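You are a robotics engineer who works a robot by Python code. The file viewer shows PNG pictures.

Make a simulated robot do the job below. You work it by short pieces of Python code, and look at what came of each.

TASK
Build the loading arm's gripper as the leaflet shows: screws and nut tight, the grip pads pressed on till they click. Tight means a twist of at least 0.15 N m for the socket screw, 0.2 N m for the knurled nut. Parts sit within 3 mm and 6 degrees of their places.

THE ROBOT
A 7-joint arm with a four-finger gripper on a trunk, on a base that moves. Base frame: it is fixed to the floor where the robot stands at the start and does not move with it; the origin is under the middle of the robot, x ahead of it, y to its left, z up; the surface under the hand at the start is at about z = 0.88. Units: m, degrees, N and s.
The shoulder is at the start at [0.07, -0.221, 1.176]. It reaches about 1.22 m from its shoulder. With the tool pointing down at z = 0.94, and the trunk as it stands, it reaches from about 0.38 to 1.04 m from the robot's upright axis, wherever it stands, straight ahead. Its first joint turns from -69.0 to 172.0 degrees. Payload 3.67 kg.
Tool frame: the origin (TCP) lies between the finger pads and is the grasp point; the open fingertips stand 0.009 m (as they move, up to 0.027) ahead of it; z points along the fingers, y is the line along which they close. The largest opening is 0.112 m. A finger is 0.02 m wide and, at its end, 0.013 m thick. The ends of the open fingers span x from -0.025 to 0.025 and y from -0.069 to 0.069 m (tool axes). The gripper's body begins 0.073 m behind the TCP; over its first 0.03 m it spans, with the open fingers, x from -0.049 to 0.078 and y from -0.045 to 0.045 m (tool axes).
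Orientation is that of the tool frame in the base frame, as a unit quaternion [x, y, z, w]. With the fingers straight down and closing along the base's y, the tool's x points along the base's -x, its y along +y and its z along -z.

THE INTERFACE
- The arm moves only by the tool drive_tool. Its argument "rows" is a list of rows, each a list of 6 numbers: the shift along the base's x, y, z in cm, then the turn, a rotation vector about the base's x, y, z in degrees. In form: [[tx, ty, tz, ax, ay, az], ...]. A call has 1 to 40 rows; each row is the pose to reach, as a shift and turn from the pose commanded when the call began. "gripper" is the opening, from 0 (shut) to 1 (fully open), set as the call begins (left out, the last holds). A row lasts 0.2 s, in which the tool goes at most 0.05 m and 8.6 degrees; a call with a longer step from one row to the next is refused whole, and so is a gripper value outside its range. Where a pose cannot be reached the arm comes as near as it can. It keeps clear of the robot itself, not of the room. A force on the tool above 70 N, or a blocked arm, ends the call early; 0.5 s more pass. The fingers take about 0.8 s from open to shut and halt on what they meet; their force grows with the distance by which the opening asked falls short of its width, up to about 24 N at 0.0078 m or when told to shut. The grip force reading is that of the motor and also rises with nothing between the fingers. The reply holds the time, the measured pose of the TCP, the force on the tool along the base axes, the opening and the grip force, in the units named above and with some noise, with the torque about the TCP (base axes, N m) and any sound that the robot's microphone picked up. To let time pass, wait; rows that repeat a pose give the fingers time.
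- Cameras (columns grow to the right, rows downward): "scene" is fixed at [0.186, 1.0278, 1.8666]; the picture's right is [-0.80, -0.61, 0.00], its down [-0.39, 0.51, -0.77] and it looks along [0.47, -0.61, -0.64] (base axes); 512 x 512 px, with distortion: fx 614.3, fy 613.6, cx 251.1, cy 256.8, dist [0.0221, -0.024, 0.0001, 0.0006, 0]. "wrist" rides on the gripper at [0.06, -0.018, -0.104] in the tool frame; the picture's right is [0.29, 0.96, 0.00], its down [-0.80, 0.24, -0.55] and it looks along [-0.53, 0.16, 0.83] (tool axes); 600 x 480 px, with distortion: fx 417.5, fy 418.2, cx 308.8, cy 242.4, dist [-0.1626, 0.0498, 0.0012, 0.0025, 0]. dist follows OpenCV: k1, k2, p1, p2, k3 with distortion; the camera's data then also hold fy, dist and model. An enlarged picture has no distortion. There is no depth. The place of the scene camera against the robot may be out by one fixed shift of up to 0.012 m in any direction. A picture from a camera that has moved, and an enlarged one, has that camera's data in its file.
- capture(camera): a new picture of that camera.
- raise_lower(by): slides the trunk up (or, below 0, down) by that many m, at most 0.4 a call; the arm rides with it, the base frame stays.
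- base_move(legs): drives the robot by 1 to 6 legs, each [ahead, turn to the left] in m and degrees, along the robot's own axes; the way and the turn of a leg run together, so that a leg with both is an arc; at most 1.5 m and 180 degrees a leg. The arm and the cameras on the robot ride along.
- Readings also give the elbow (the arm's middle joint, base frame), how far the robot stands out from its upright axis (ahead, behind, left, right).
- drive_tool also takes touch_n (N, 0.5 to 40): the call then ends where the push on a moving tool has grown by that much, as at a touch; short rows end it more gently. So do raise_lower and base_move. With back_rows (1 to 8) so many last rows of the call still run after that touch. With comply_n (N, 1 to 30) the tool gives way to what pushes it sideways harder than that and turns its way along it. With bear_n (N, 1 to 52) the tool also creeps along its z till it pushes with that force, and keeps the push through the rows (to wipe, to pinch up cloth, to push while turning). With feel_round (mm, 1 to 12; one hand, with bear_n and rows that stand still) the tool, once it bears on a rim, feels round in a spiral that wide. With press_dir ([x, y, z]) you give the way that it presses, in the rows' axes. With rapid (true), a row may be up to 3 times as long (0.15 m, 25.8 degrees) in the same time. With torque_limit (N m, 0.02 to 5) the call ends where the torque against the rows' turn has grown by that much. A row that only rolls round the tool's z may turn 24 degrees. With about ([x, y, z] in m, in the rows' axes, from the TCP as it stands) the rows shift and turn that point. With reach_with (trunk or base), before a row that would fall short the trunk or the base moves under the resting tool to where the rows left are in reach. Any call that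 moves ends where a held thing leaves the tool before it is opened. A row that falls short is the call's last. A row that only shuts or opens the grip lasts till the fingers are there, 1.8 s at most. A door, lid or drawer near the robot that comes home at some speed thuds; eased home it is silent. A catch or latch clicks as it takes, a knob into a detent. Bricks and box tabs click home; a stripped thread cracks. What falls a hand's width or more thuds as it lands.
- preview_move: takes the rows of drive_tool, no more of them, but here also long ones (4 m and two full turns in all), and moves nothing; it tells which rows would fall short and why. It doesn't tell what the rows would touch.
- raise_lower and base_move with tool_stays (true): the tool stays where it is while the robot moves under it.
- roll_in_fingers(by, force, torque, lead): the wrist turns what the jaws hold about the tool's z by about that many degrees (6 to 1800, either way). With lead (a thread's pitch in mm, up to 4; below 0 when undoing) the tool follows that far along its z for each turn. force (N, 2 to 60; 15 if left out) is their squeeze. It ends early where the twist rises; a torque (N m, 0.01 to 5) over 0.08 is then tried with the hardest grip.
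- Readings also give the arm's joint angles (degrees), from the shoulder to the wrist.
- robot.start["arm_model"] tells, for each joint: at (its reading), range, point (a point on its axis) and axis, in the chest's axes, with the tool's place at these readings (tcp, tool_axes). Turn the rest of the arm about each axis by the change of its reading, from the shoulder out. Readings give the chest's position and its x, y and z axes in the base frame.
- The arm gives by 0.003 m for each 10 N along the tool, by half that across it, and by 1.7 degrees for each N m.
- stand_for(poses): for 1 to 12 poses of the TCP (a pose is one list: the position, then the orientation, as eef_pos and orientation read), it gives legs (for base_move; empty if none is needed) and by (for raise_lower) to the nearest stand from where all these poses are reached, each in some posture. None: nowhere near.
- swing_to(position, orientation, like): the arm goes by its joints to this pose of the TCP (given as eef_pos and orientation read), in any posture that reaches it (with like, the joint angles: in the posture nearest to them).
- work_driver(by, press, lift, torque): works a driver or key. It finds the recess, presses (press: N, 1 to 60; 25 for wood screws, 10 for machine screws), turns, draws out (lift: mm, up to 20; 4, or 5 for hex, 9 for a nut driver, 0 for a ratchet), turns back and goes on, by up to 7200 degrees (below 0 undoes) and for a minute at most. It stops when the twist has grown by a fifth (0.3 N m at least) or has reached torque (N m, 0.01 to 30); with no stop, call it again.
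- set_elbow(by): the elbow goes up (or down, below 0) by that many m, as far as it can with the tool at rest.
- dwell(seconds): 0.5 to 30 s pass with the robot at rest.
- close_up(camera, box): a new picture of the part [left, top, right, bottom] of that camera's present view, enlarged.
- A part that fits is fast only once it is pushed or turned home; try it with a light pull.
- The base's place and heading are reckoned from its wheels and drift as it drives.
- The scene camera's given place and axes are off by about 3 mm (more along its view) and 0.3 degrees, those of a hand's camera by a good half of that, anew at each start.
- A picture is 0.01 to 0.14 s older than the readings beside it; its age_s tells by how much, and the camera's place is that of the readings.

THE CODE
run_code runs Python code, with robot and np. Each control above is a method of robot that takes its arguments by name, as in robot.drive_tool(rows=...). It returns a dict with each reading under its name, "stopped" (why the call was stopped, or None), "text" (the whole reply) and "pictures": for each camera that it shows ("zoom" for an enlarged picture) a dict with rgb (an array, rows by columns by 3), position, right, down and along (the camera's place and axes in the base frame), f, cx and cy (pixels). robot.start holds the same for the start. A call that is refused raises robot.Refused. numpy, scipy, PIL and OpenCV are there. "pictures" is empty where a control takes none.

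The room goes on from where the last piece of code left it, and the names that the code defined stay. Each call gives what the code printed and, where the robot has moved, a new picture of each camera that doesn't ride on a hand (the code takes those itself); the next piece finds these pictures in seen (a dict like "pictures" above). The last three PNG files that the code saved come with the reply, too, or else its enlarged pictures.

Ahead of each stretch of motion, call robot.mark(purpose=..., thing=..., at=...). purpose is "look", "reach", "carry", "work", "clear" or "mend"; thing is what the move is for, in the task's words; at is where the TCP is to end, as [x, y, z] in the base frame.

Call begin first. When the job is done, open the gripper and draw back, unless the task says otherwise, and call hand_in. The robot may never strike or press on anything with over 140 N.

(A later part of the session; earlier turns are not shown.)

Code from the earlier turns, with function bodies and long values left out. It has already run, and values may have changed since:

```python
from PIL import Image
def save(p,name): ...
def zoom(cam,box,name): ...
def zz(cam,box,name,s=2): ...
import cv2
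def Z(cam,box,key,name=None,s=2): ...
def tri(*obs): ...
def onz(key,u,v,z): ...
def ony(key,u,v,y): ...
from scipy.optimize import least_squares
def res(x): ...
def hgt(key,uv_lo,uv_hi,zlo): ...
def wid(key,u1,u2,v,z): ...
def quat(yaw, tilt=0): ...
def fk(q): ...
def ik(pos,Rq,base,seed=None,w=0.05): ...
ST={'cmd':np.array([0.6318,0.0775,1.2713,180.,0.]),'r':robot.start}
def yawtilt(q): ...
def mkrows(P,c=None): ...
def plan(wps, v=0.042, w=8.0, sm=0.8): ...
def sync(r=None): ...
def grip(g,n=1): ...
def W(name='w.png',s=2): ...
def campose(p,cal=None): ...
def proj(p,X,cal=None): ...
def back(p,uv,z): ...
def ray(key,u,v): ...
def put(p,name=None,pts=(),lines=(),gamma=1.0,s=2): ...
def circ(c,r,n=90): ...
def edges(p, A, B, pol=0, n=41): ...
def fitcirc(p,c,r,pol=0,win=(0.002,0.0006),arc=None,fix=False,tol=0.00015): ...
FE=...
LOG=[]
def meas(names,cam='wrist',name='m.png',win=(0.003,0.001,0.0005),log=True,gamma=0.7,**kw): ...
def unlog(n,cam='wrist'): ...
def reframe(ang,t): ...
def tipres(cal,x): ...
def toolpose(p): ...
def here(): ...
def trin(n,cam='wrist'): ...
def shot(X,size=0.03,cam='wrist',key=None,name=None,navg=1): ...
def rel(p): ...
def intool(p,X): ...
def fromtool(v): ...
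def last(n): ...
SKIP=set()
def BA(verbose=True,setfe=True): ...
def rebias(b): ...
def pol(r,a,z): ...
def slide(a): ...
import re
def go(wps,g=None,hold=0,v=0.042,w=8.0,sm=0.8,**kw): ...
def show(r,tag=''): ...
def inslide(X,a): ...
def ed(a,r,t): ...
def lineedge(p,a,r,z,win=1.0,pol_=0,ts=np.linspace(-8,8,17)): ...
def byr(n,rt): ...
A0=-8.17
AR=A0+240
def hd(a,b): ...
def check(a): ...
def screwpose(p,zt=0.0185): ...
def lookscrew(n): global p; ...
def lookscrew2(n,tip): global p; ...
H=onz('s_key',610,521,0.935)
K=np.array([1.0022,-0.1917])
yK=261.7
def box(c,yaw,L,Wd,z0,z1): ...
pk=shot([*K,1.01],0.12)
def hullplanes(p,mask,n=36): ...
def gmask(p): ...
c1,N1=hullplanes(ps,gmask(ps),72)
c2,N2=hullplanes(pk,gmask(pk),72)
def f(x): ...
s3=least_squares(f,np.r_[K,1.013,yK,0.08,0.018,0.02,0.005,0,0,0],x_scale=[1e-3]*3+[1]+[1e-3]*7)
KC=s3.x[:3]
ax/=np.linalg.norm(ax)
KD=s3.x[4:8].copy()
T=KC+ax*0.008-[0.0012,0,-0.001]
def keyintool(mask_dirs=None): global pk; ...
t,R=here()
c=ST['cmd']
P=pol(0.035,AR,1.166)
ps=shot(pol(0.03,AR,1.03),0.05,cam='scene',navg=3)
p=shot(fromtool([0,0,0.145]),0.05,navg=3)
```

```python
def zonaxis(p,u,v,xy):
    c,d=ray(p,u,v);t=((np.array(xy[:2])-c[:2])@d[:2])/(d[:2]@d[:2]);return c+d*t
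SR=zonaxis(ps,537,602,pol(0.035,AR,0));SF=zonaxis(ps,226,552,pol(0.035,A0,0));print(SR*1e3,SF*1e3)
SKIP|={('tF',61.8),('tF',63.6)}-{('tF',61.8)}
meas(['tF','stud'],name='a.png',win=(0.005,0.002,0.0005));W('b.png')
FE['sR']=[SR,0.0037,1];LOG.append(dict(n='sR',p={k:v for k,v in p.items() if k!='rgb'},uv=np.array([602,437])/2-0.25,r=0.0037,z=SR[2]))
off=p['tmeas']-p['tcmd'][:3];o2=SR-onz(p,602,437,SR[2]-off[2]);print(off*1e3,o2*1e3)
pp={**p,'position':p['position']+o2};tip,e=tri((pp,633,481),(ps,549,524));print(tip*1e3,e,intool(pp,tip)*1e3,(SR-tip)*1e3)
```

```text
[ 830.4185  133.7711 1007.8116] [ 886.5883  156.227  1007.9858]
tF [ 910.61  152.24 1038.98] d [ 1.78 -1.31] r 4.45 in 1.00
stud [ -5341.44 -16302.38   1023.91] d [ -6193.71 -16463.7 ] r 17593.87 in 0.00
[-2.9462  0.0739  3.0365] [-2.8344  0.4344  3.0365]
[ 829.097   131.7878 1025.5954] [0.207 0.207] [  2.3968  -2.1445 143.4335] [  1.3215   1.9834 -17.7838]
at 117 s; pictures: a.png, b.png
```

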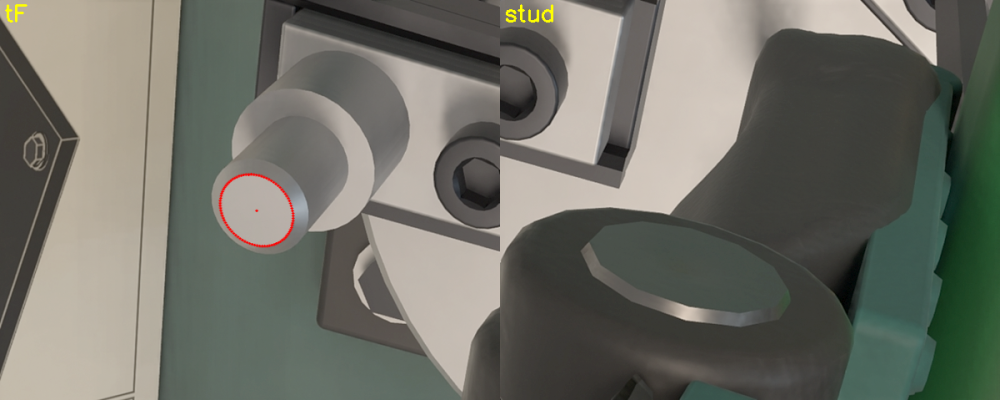

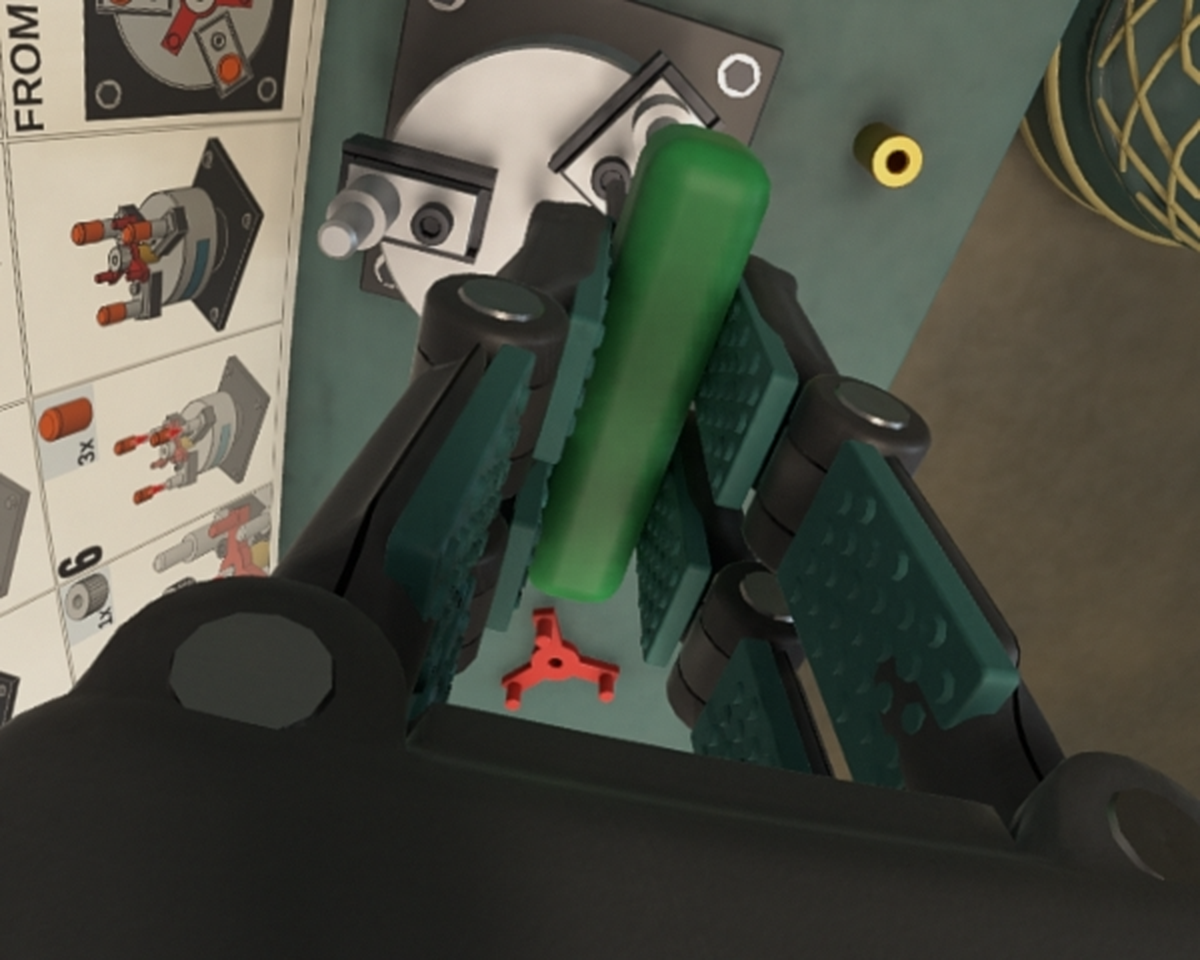

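```python
unlog('stud');KT=intool(pp,tip);d=SR-tip
ST['cmd'][:3]+=[-0.0026,0.0003,0.0024]
robot.mark(purpose='work',thing='right socket screw, tightened with the hex key',at=[0.829,0.136,1.145])
go([[*(ST['cmd'][:3]+d+[-0.0002,0,0.0055]),yK,0,0.006]],sm=0.4,hold=3)
def lookkey(S):
    global p,ps
    t,R=here();ps=shot(S+[0,0,0.015],0.05,cam='scene',navg=2);put(ps,'b.png',gamma=0.6,lines=[np.array([S,S+[0,0,0.05]]),circ(S,0.0062)])
    p=shot(fromtool([0,0,0.145]),0.05,navg=2);t,R=toolpose(p);tp=t+R@KT;put(p,'c.png',gamma=0.6,lines=[circ(tp,0.0033),circ(np.r_[tp[:2],S[2]],0.0064)])
lookkey(SR)
```

```text
t 118.4 pos [0.8291 0.1365 1.1564] yaw 261.56 z [-0.0041  0.0017 -1.    ] F [0.1, 0.0, -0.4] T [0.0, -0.02, 0.01] open 0.0177 grip 23.2
    mean force: [-0.06, 0.14, -0.15] | joint angles: [154.0, 4.3, -40.0, 103.5, 16.5, -54.9, -76.3] | joints allow a turn about the tool's z of: [290.0, -130.0]
  here [ 828.75  136.56 1156.81] yaw 261.59 z [-0.0031  0.0014 -1.    ] minus cmd [-0.25  0.46  0.7 ] age 0.042
at 118 s; pictures: scene, b.png, c.png
```

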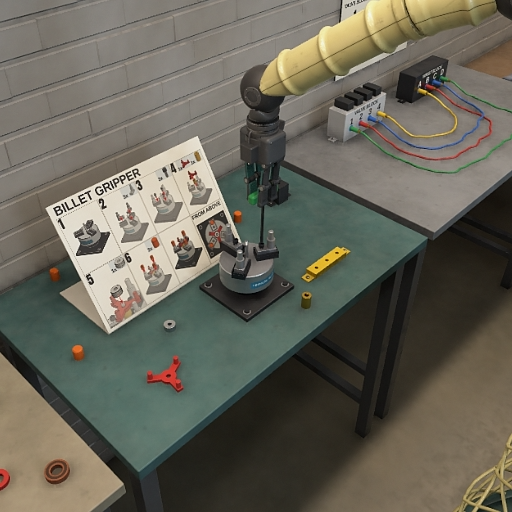

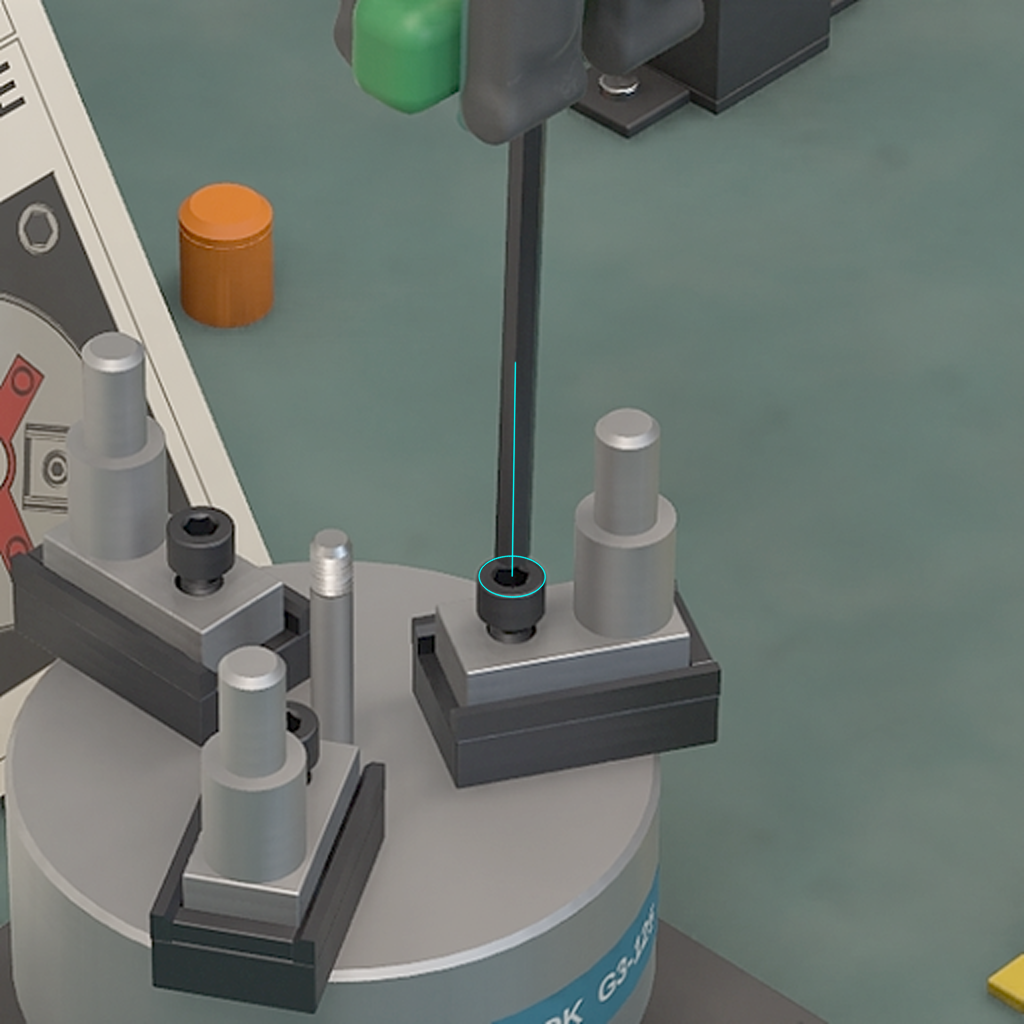

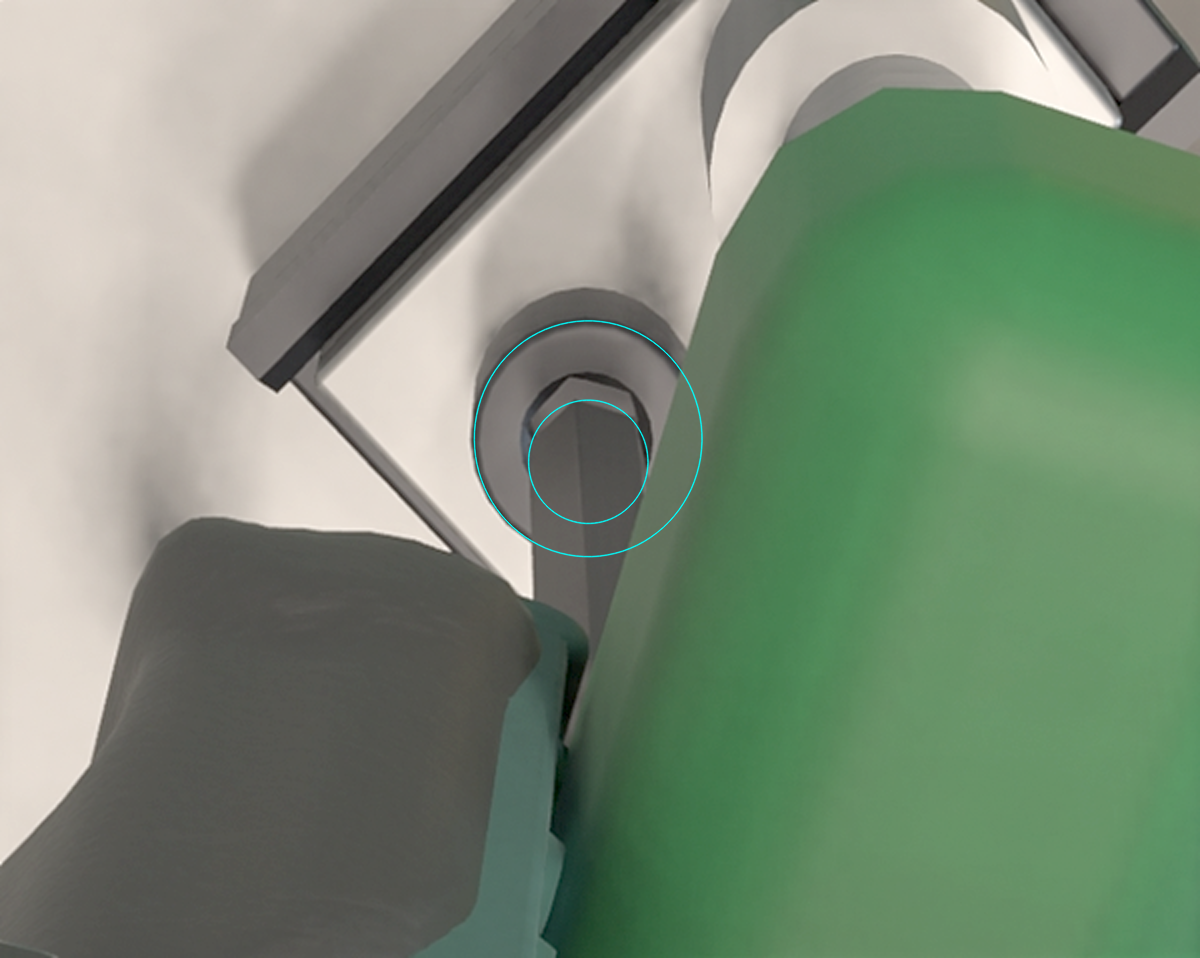

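```python
r=show(robot.work_driver(by=2200,press=10,lift=5,torque=0.3));print(r['text'])
lookkey(SR-[0,0,0.005])
```

```text
t 171.5 pos [0.8304 0.135  1.151 ] yaw 260.51 z [ 0.0045  0.0195 -0.9998] F [0.1, 0.0, 4.8] T [0.03, 0.08, -0.01] open 0.0177 grip 23.9
    mean force: [-0.16, 0.31, 3.88] | joint angles: [157.8, 9.5, -35.2, 104.0, 7.8, -52.3, -68.1] | turned: 0.0 | stopped: the bit has found no recess
t: 171.5
eef_pos: [0.8304, 0.135, 1.151]
orientation: [-0.646, 0.763, 0.006, 0.008]
force: [0.1, 0.0, 4.8]
mean force: [-0.16, 0.31, 3.88]
wrist_torque: [0.03, 0.08, -0.01]
opening: 0.0177
grip_force: 23.9
joint angles: [157.8, 9.5, -35.2, 104.0, 7.8, -52.3, -68.1]
elbow: [0.4386, 0.0359, 1.6378]
trunk travel left (down, up): [-0.623, 0.217]
robot x, y, heading: [-0.0005, 0.0004, 53.5]
stands out: [0.671, 0.28, 0.3, 0.653]
chest position: [-0.0006, -0.0001, 1.1732]
chest axes: [[0.5993, 0.8005, 0.0001], [-0.8005, 0.5993, 0.0002], [0.0001, -0.0002, 1.0]]
turned: 0.0
stopped: the bit has found no recess
  here [ 830.63  135.55 1152.13] yaw 260.52 z [ 0.0049  0.0201 -0.9998] minus cmd [ 1.63 -0.54 -3.98] age 0.033
at 172 s; pictures: scene, b.png, c.png
```

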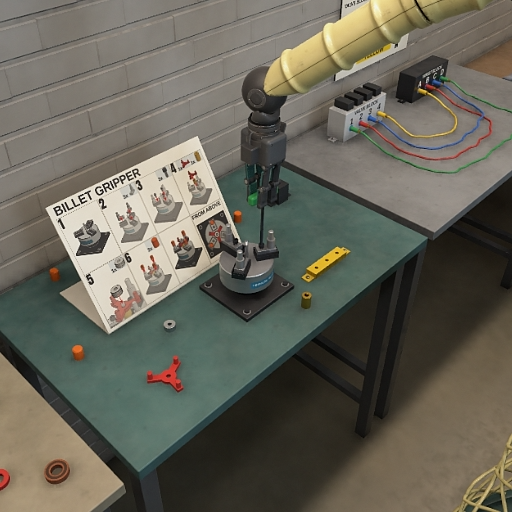

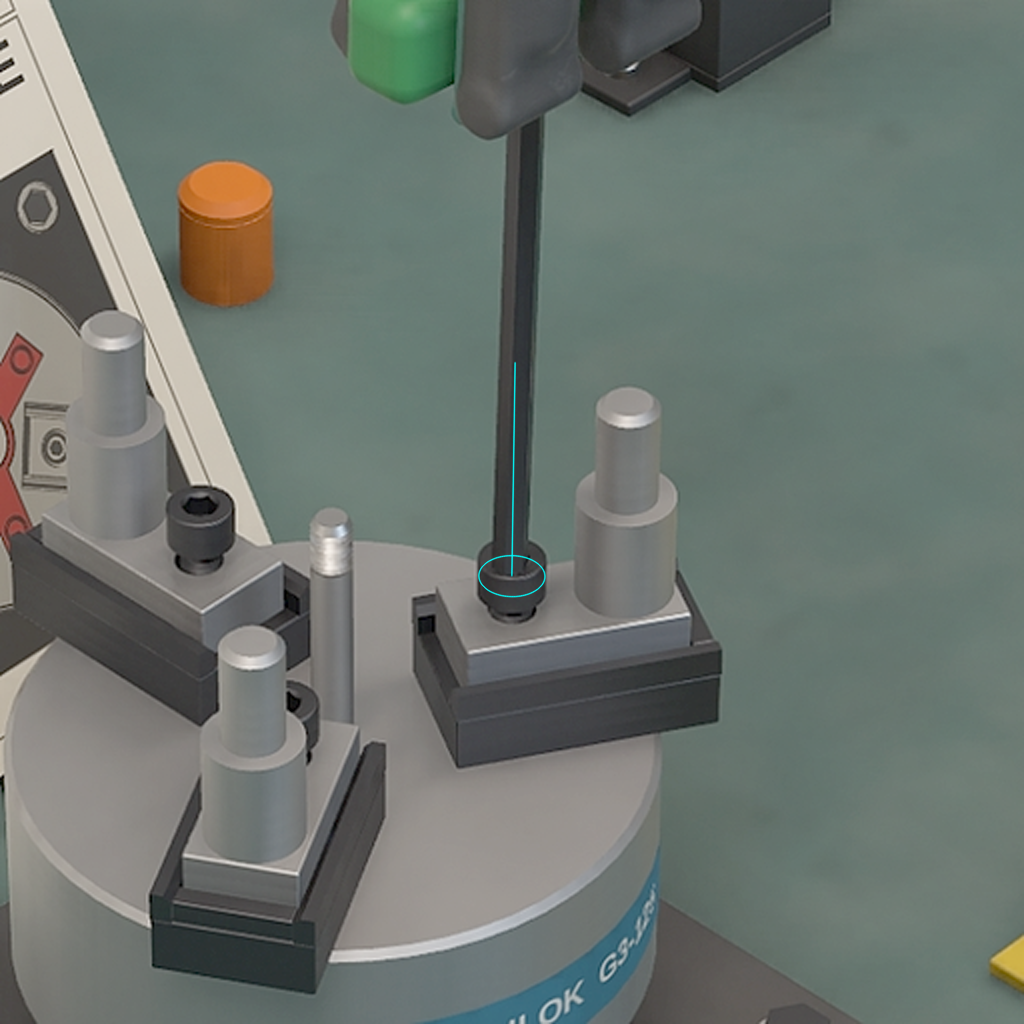

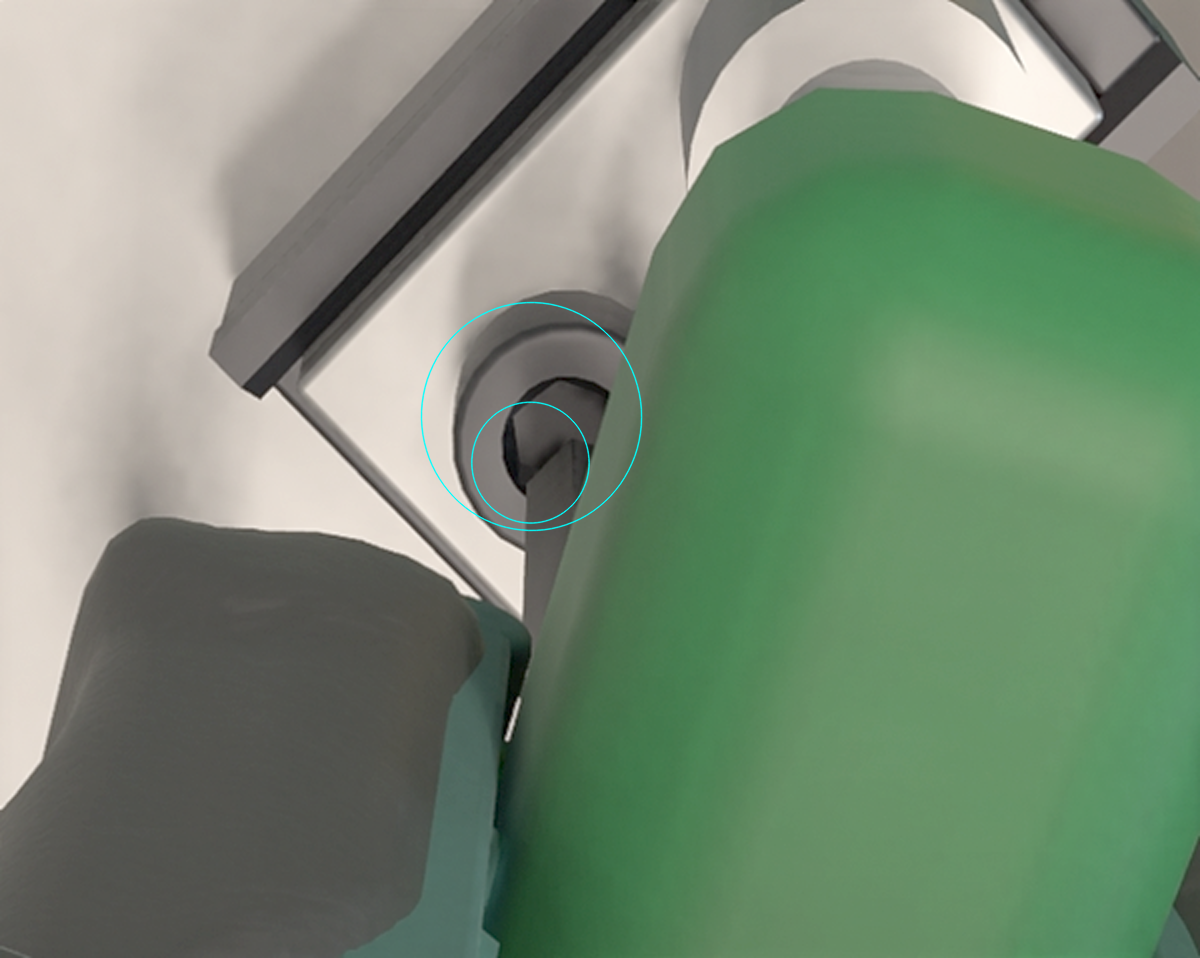

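```python
robot.mark(purpose='mend',thing='hex key, to be seated in the right socket screw',at=[0.831,0.135,1.155])
rv=np.degrees([-0.0198,0.0047,0])
r=show(robot.drive_tool(rows=[[0,0,0.3,0,0,0],[0.03,-0.03,0.45,*(rv/2)],[0.06,-0.06,0.5,*rv]]+[[0.06,-0.06,0.5,*rv]]*3))
t,R=here();ST['cmd']=np.r_[(t+r['eef_pos'])/2,260.5,0]
lookkey(SR-[0,0,0.001])
```

```text
t 172.8 pos [0.8305 0.1334 1.1536] yaw 260.51 z [ 0.0028 -0.0002 -1.    ] F [-0.1, -0.5, -0.5] T [-0.03, -0.03, 0.03] open 0.0177 grip 24.1
    mean force: [0.16, 0.2, -0.35] | joint angles: [157.6, 9.0, -35.5, 103.7, 7.3, -53.0, -67.8] | joints allow a turn about the tool's z of: [290.0, -130.0]
  here [ 830.2   133.31 1155.  ] yaw 260.64 z [ 0.001  -0.0015 -1.    ] minus cmd [ 1.2  -2.79 -1.12] age 0.036
  here [ 830.2   133.31 1155.  ] yaw 260.64 z [ 0.001  -0.0015 -1.    ] minus cmd [-0.15 -0.05  0.7 ] age 0.036
at 173 s; pictures: scene, b.png, c.png
```

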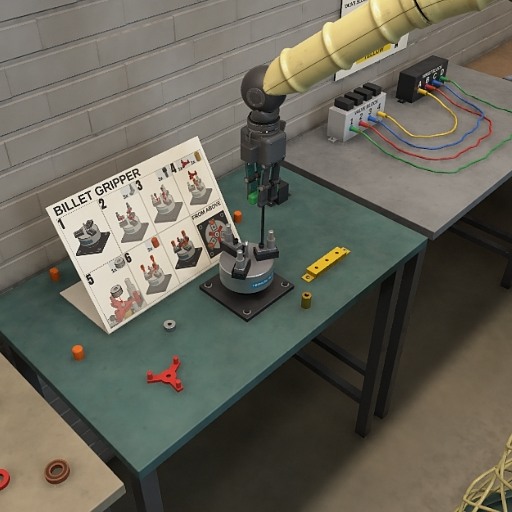

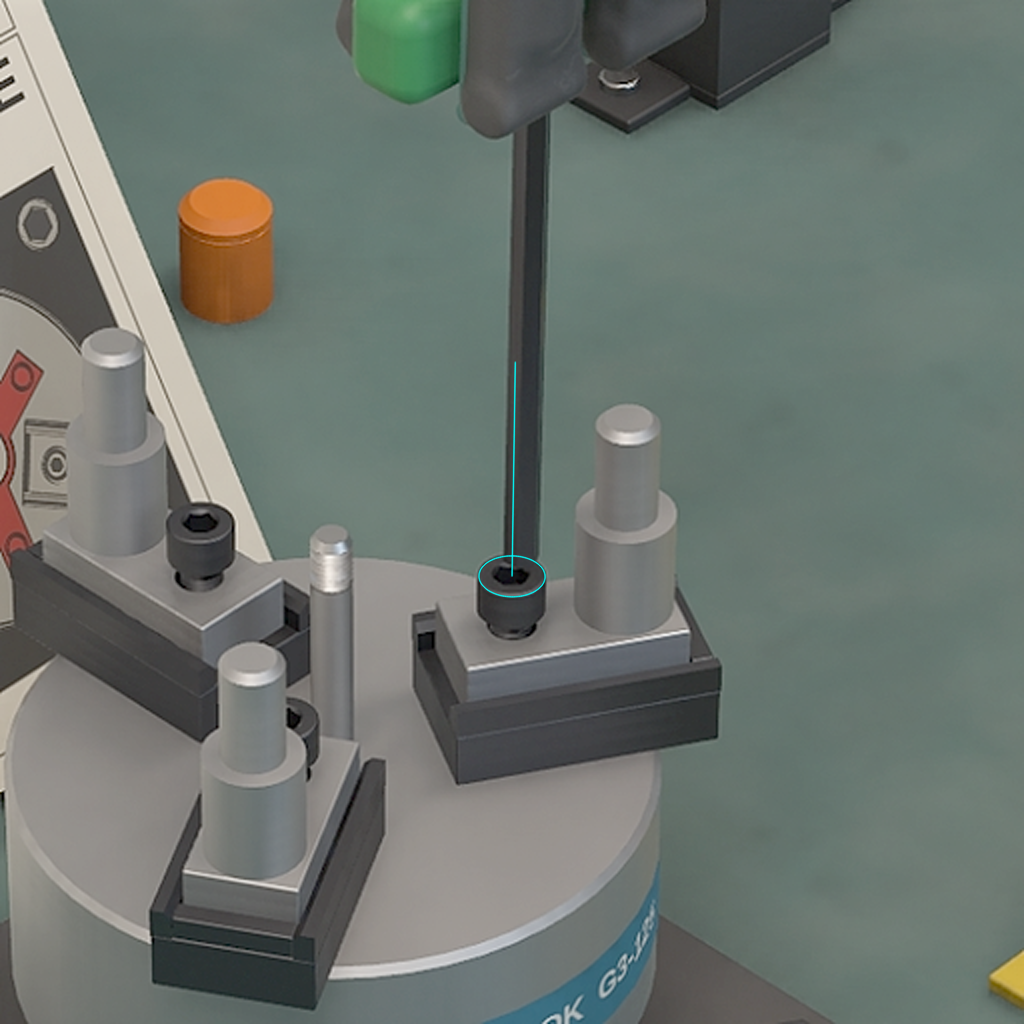

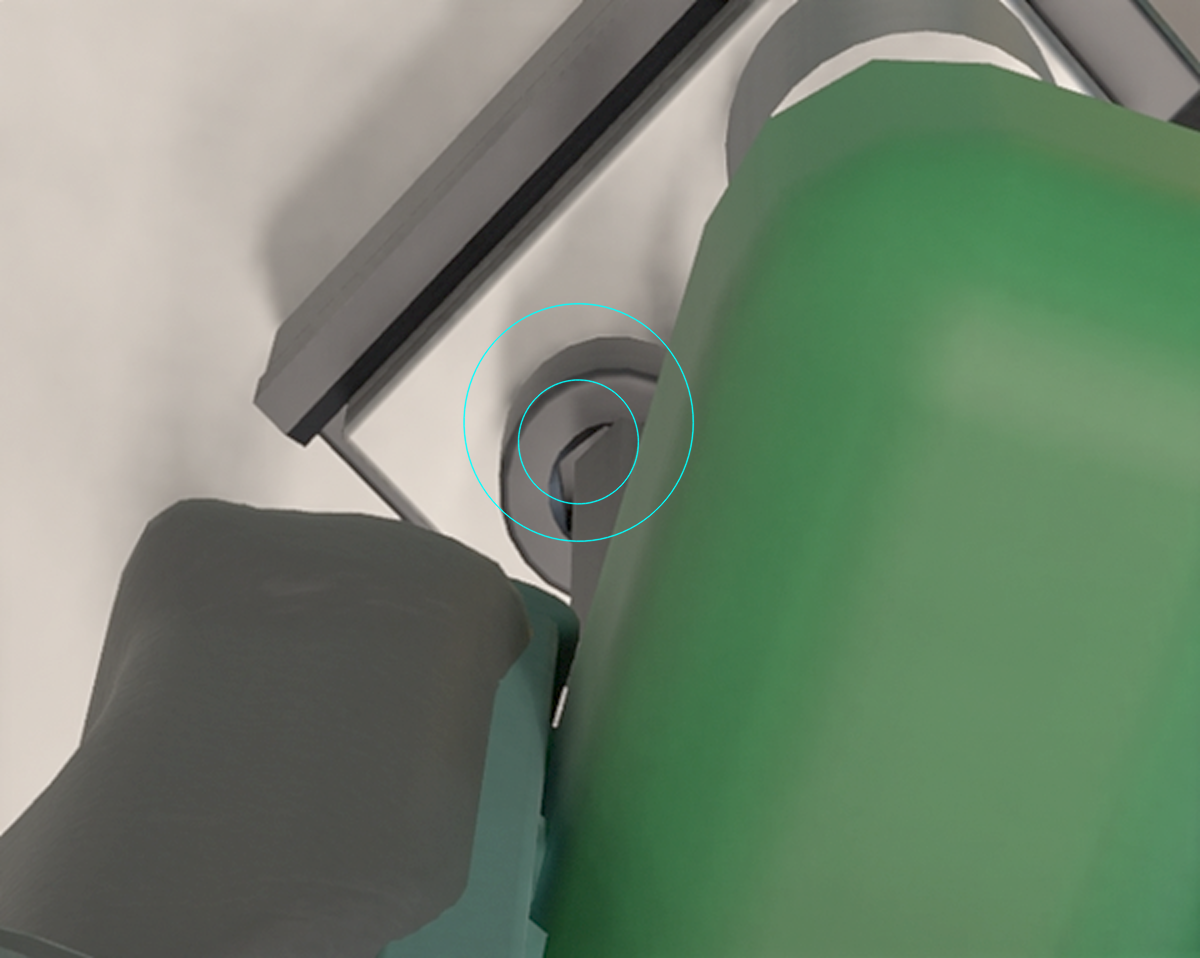

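```python
SR=np.r_[pol(0.035,AR,0)[:2],1.0068]
o2=SR-onz(p,614,487,SR[2]);pp={**p,'position':p['position']+o2};tip=onz(pp,633,479,1.1543-0.1434);KT=intool(pp,tip);print(o2*1e3,KT*1e3,(SR-tip)*1e3,proj(ps,tip)*2)
def tipat(yaw): return quat(yaw).apply(KT)
c=ST['cmd'].copy();y1=251.5;P=c[:3]+(SR-tip)+tipat(c[3])-tipat(y1)
robot.mark(purpose='work',thing='right socket screw, tightened with the hex key',at=[0.831,0.135,1.143])
go([[P[0],P[1],c[2]-0.001,y1,0,0.002]],sm=0.3,hold=1)
r=go([[P[0],P[1],1.1435,y1,0,0.002]],sm=0.2,touch_n=4,hold=1)
lookkey(SR)
```

```text
[0.6367 0.1095 0.    ] [  1.3753   1.3376 143.3982] [ 0.8345  1.5799 -4.1   ] [[519.4185 555.5539]]
 t 173.9 pos [0.8317 0.1341 1.1531] yaw 251.61 z [ 0.0021  0.004  -1.    ] F [0.8, 0.0, 0.0] T [-0.01, 0.0, -0.02] open 0.0177 grip 23.2
    joint angles: [156.3, 7.7, -36.8, 103.5, 10.3, -53.2, -61.5] | joints allow a turn about the tool's z of: [280.0, -140.0]
 t 175.6 pos [0.83   0.1354 1.1466] yaw 251.93 z [ 0.0051 -0.0037 -1.    ] F [1.0, -0.5, -1.4] T [-0.13, -0.04, 0.0] open 0.0177 grip 23.7
    joint angles: [156.0, 7.6, -36.6, 104.0, 10.2, -52.4, -61.4] | joints allow a turn about the tool's z of: [280.0, -140.0] | stopped in row 6: the force on the tool changed by as much as was asked; the commanded pose now lies on the row's line, as far along as the tool got
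  here [ 830.94  135.19 1147.92] yaw 251.84 z [ 0.007   0.0001 -1.    ] minus cmd [-0.41  0.52  1.33] age 0.015
at 176 s; pictures: scene, b.png, c.png
```

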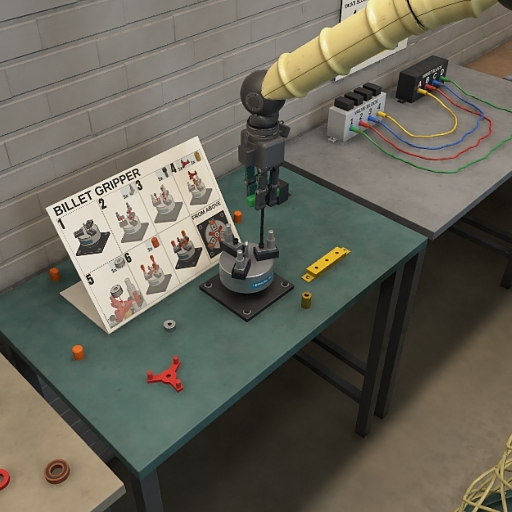

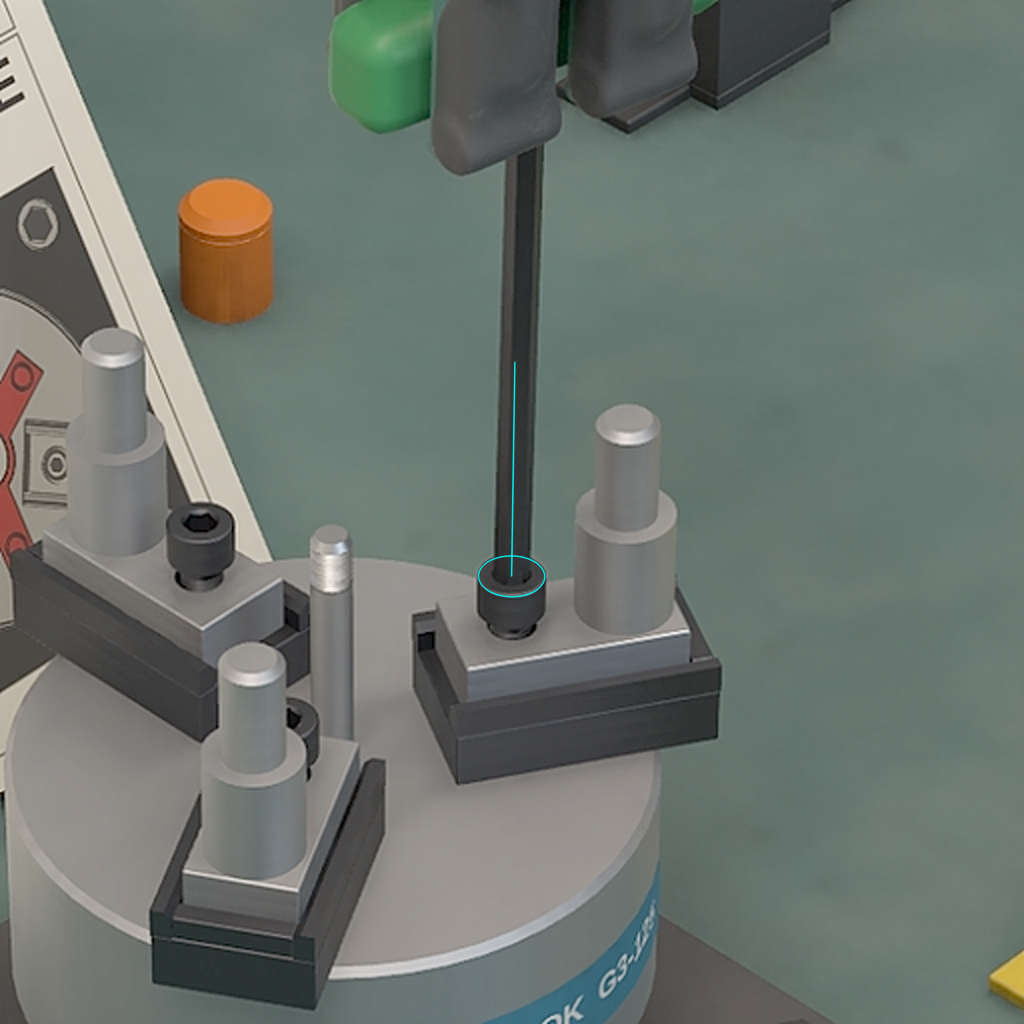

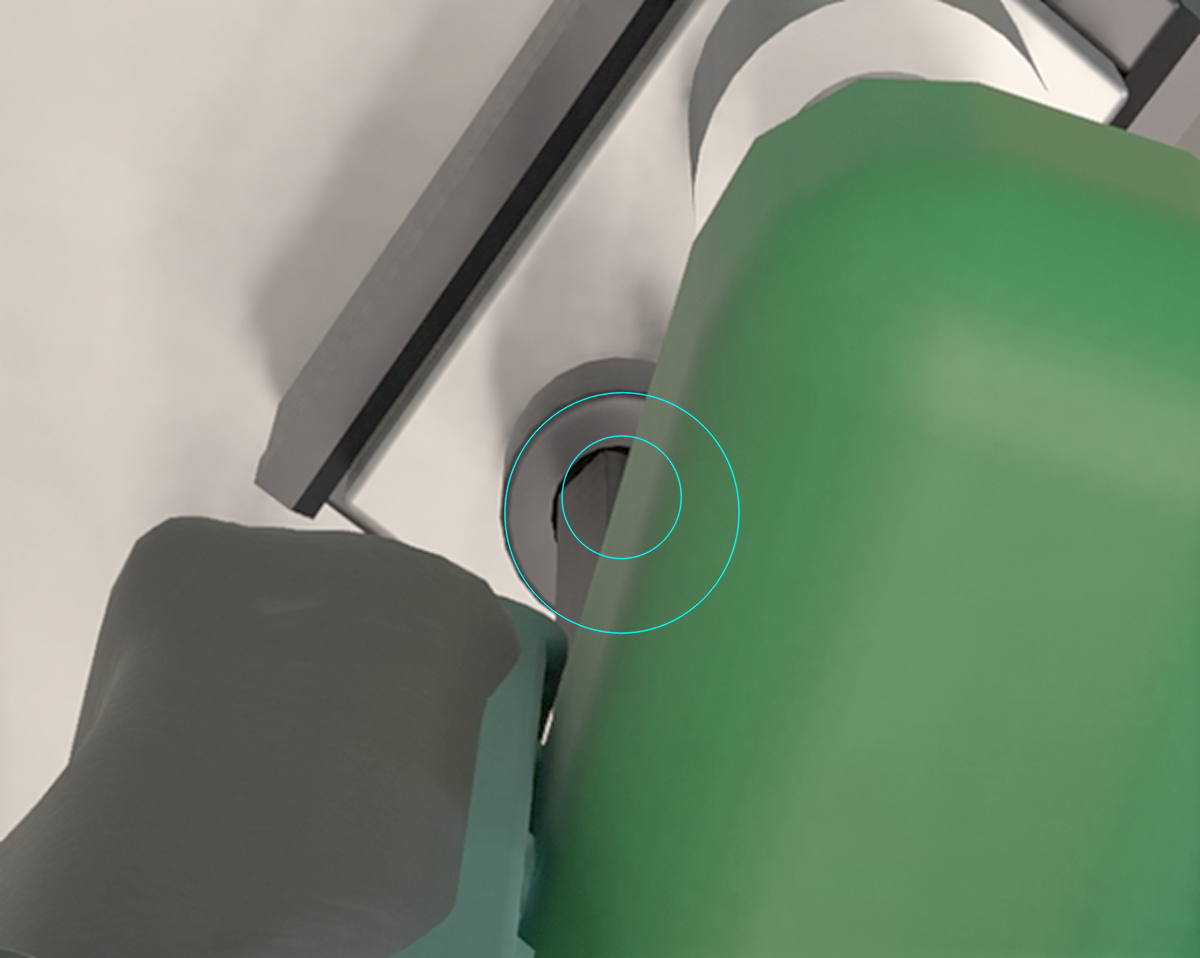

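```python
def turnpath(dyaw,step,dz=None):
    c=ST['cmd'].copy();n=int(np.ceil(abs(dyaw)/step))+1;w=np.ones(n);w[0]=w[-1]=0.5;s=np.cumsum(w)/w.sum()
    dz=dyaw/360*0.00125 if dz is None else dz
    return np.array([np.r_[c[:3]+tipat(c[3])-tipat(c[3]+dyaw*k)+[0,0,dz*k],c[3]+dyaw*k,0] for k in s])
def stroke(deg,step=15,lim=0.28,bear=4,hold=0):
    Q=turnpath(-deg,step);Q=np.array(list(Q)+[Q[-1]]*hold);c0=ST['cmd'].copy()
    r=show(robot.drive_tool(rows=mkrows(Q),bear_n=bear,torque_limit=lim),'stroke')
    ST['cmd']=Q[-1].copy()
    if r['stopped']:
        k=int(re.search(r'row (\d+)',r['stopped']).group(1))-1;y=yawtilt(r['orientation'])[0];y=Q[k][3]+(y-Q[k][3]+180)%360-180
        ST['cmd']=np.r_[c0[:3]+tipat(c0[3])-tipat(y),y,0]
    ST['cmd'][2]=r['eef_pos'][2]-0.0003*r['force'][2]
    return r
r=stroke(240);print(r['elbow']);here()
ps=shot(SR+[0,0,0.015],0.05,cam='scene',navg=2);put(ps,'b.png',gamma=0.6,lines=[np.array([SR,SR+[0,0,0.05]]),circ(SR-[0,0,0.00083],0.0062)]);
```

```text
stroke t 179.5 pos [0.8275 0.1367 1.1458] yaw 11.48 z [ 0.0175  0.0058 -0.9998] F [2.9, -1.2, 3.1] T [-0.07, -0.37, 0.01] open 0.0177 grip 23.6
    joint angles: [123.8, -15.6, -74.6, 104.8, 60.1, -77.1, 140.3] | joints allow a turn about the tool's z of: [40.0, -360.0]
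[0.3916, 0.332, 1.4507]
  here [ 827.53  135.23 1146.26] yaw 11.45 z [ 0.0156  0.0064 -0.9999] minus cmd [-0.5   0.39  1.39] age 0.026
at 179 s; pictures: scene, b.png
```

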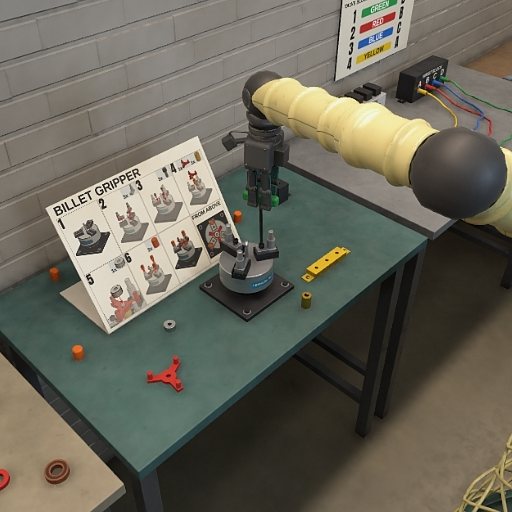

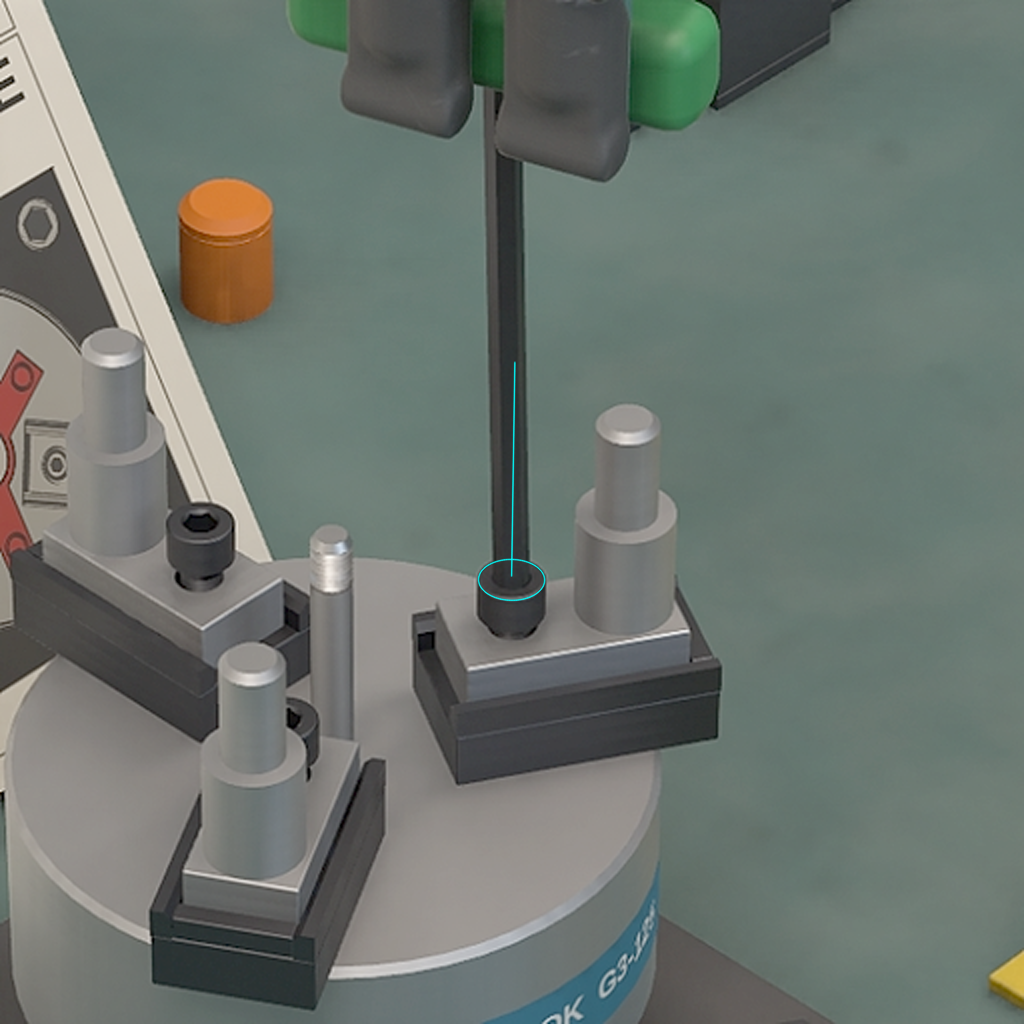

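```python
def rewind(deg,up=0.008,shift=(0,0)):
    c=ST['cmd'].copy();A=[c+[0,0,up*0.45,0,0],c+[0,0,up*0.85,0,0],c+[0,0,up,1,0]]
    Q=turnpath(deg,22,dz=0)+[0,0,up,0,0];Q[:,:2]+=np.linspace(0,1,len(Q))[:,None]*np.array(shift);Q=np.array(A+list(Q)+[Q[-1]]*2)
    r=show(robot.drive_tool(rows=mkrows(Q)),'rewind');ST['cmd']=Q[-1].copy();return r
def robustline(h,x,tol):
    best=None
    for i in range(len(h)):
        for j in range(i+4,len(h)):
            k=(x[j]-x[i])/(h[j]-h[i])
            if abs(k)>0.06: continue
            m=np.abs(x-x[i]-k*(h-h[i]))<tol
            if best is None or m.sum()>best.sum(): best=m
    return np.polyfit(h[best],x[best],1),best
def aim(S,hs=(0.008,0.085),name='k.png'):
    global p,ps
    t,R=here()
    ps=shot(S+[0,0,0.03],0.05,cam='scene',navg=3);cs,_=campose(ps);v=(S-cs)*[1,1,0];v/=np.linalg.norm(v);n1=np.array([v[1],-v[0],0])
    h=np.linspace(*hs,40);Ax=S+h[:,None]*[0,0,1];pts=[];fits=[]
    for sg in (-1,1):
        uv,g=edges(ps,Ax+n1*sg*0.009,Ax-n1*sg*0.002,-1,n=81);x=np.array([(back(ps,u,a[2])[0]-a)@n1 for u,a in zip(uv,Ax)]);k,m=robustline(h,x,0.0002);fits.append(k);pts+=list(uv[m])
    zt=ST['r']['eef_pos'][2]/2+t[2]/2-KT[2]-S[2];e=[np.polyval(k,zt) for k in fits];a1=np.mean(e)
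    p=shot(fromtool([0,0,0.145]),0.05,navg=3);cw,_=campose(p);dz=p['tmeas'][2]-p['tcmd'][2];S0=S-(p['tmeas']-p['tcmd'][:3]);yw=ST['cmd'][3]
    hc,hr,uv,fr=fitcirc(p,S0-[0,0,0.0004],0.00645,0,(0.0018,0.0006),arc=[(yw+5,yw+150)],fix=True)
    v=(hc-cw)*[1,1,0];v/=np.linalg.norm(v);n2=np.array([-v[1],v[0],0])
    h2=np.linspace(0.022,0.036,15);Ax=hc+h2[:,None]*[0,0,1];uv2,g=edges(p,Ax-n2*0.0062,Ax+n2*0.0005,-1,n=61)
    x2=np.array([(back(p,u,a[2])[0]-a)@n2 for u,a in zip(uv2,Ax)]);a2=np.median(x2)+0.0031
    d=-np.linalg.solve(np.array([n1[:2],n2[:2]]),[a1,a2])
    print('tip over head %.1f scene edges'%(zt*1e3),np.round(np.array(e)*1e3,2),'lean %.2f'%np.degrees(np.mean([k[0] for k in fits])),'wrist %.2f'%(a2*1e3),'in %.2f'%fr,'n1.n2 %.2f'%(n1@n2),'move',d*1e3,'tip in tool',intool(p,np.r_[hc[:2]-d,hc[2]+zt])*1e3)
    A=put(ps,None,pts=pts,gamma=0.6,lines=[circ(S,0.0062)]);u=(proj(ps,S+[0,0,0.03])[0]*2).astype(int);A=A[max(u[1]-300,0):u[1]+300,u[0]-150:u[0]+150]
    B=put(p,None,pts=list(uv)+list(uv2),gamma=0.6,lines=[circ(np.r_[hc[:2]-d,hc[2]+zt],0.0033)])[200:800,350:850]
    Image.fromarray(np.hstack([A,B])).save(name);ST['KTm']=intool(p,np.r_[hc[:2]-d,hc[2]+zt]);return d
rewind(362,shift=(0.0005,-0.0003));SR[2]=1.0060
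d=aim(SR)
```

```text
rewind t 184.4 pos [0.8276 0.1346 1.1523] yaw 13.55 z [ 0.0057  0.0027 -1.    ] F [-0.3, -0.7, -0.8] T [-0.01, 0.01, 0.02] open 0.0177 grip 23.6
    mean force: [-0.05, 0.02, -0.82] | joint angles: [169.8, 32.7, -16.6, 104.1, -32.4, -58.8, -147.1] | joints allow a turn about the tool's z of: [360.0, -20.0]
  here [ 828.28  133.9  1151.94] yaw 13.49 z [ 0.0027  0.0038 -1.    ] minus cmd [-0.21 -0.58 -0.93] age 0.021
tip over head 2.7 scene edges [-2.48  4.41] lean -1.98 wrist -0.73 in 0.78 n1.n2 0.02 move [ 1.2237 -0.0682] tip in tool [  1.2311   1.5363 143.8013]
at 184 s; pictures: scene, k.png
```

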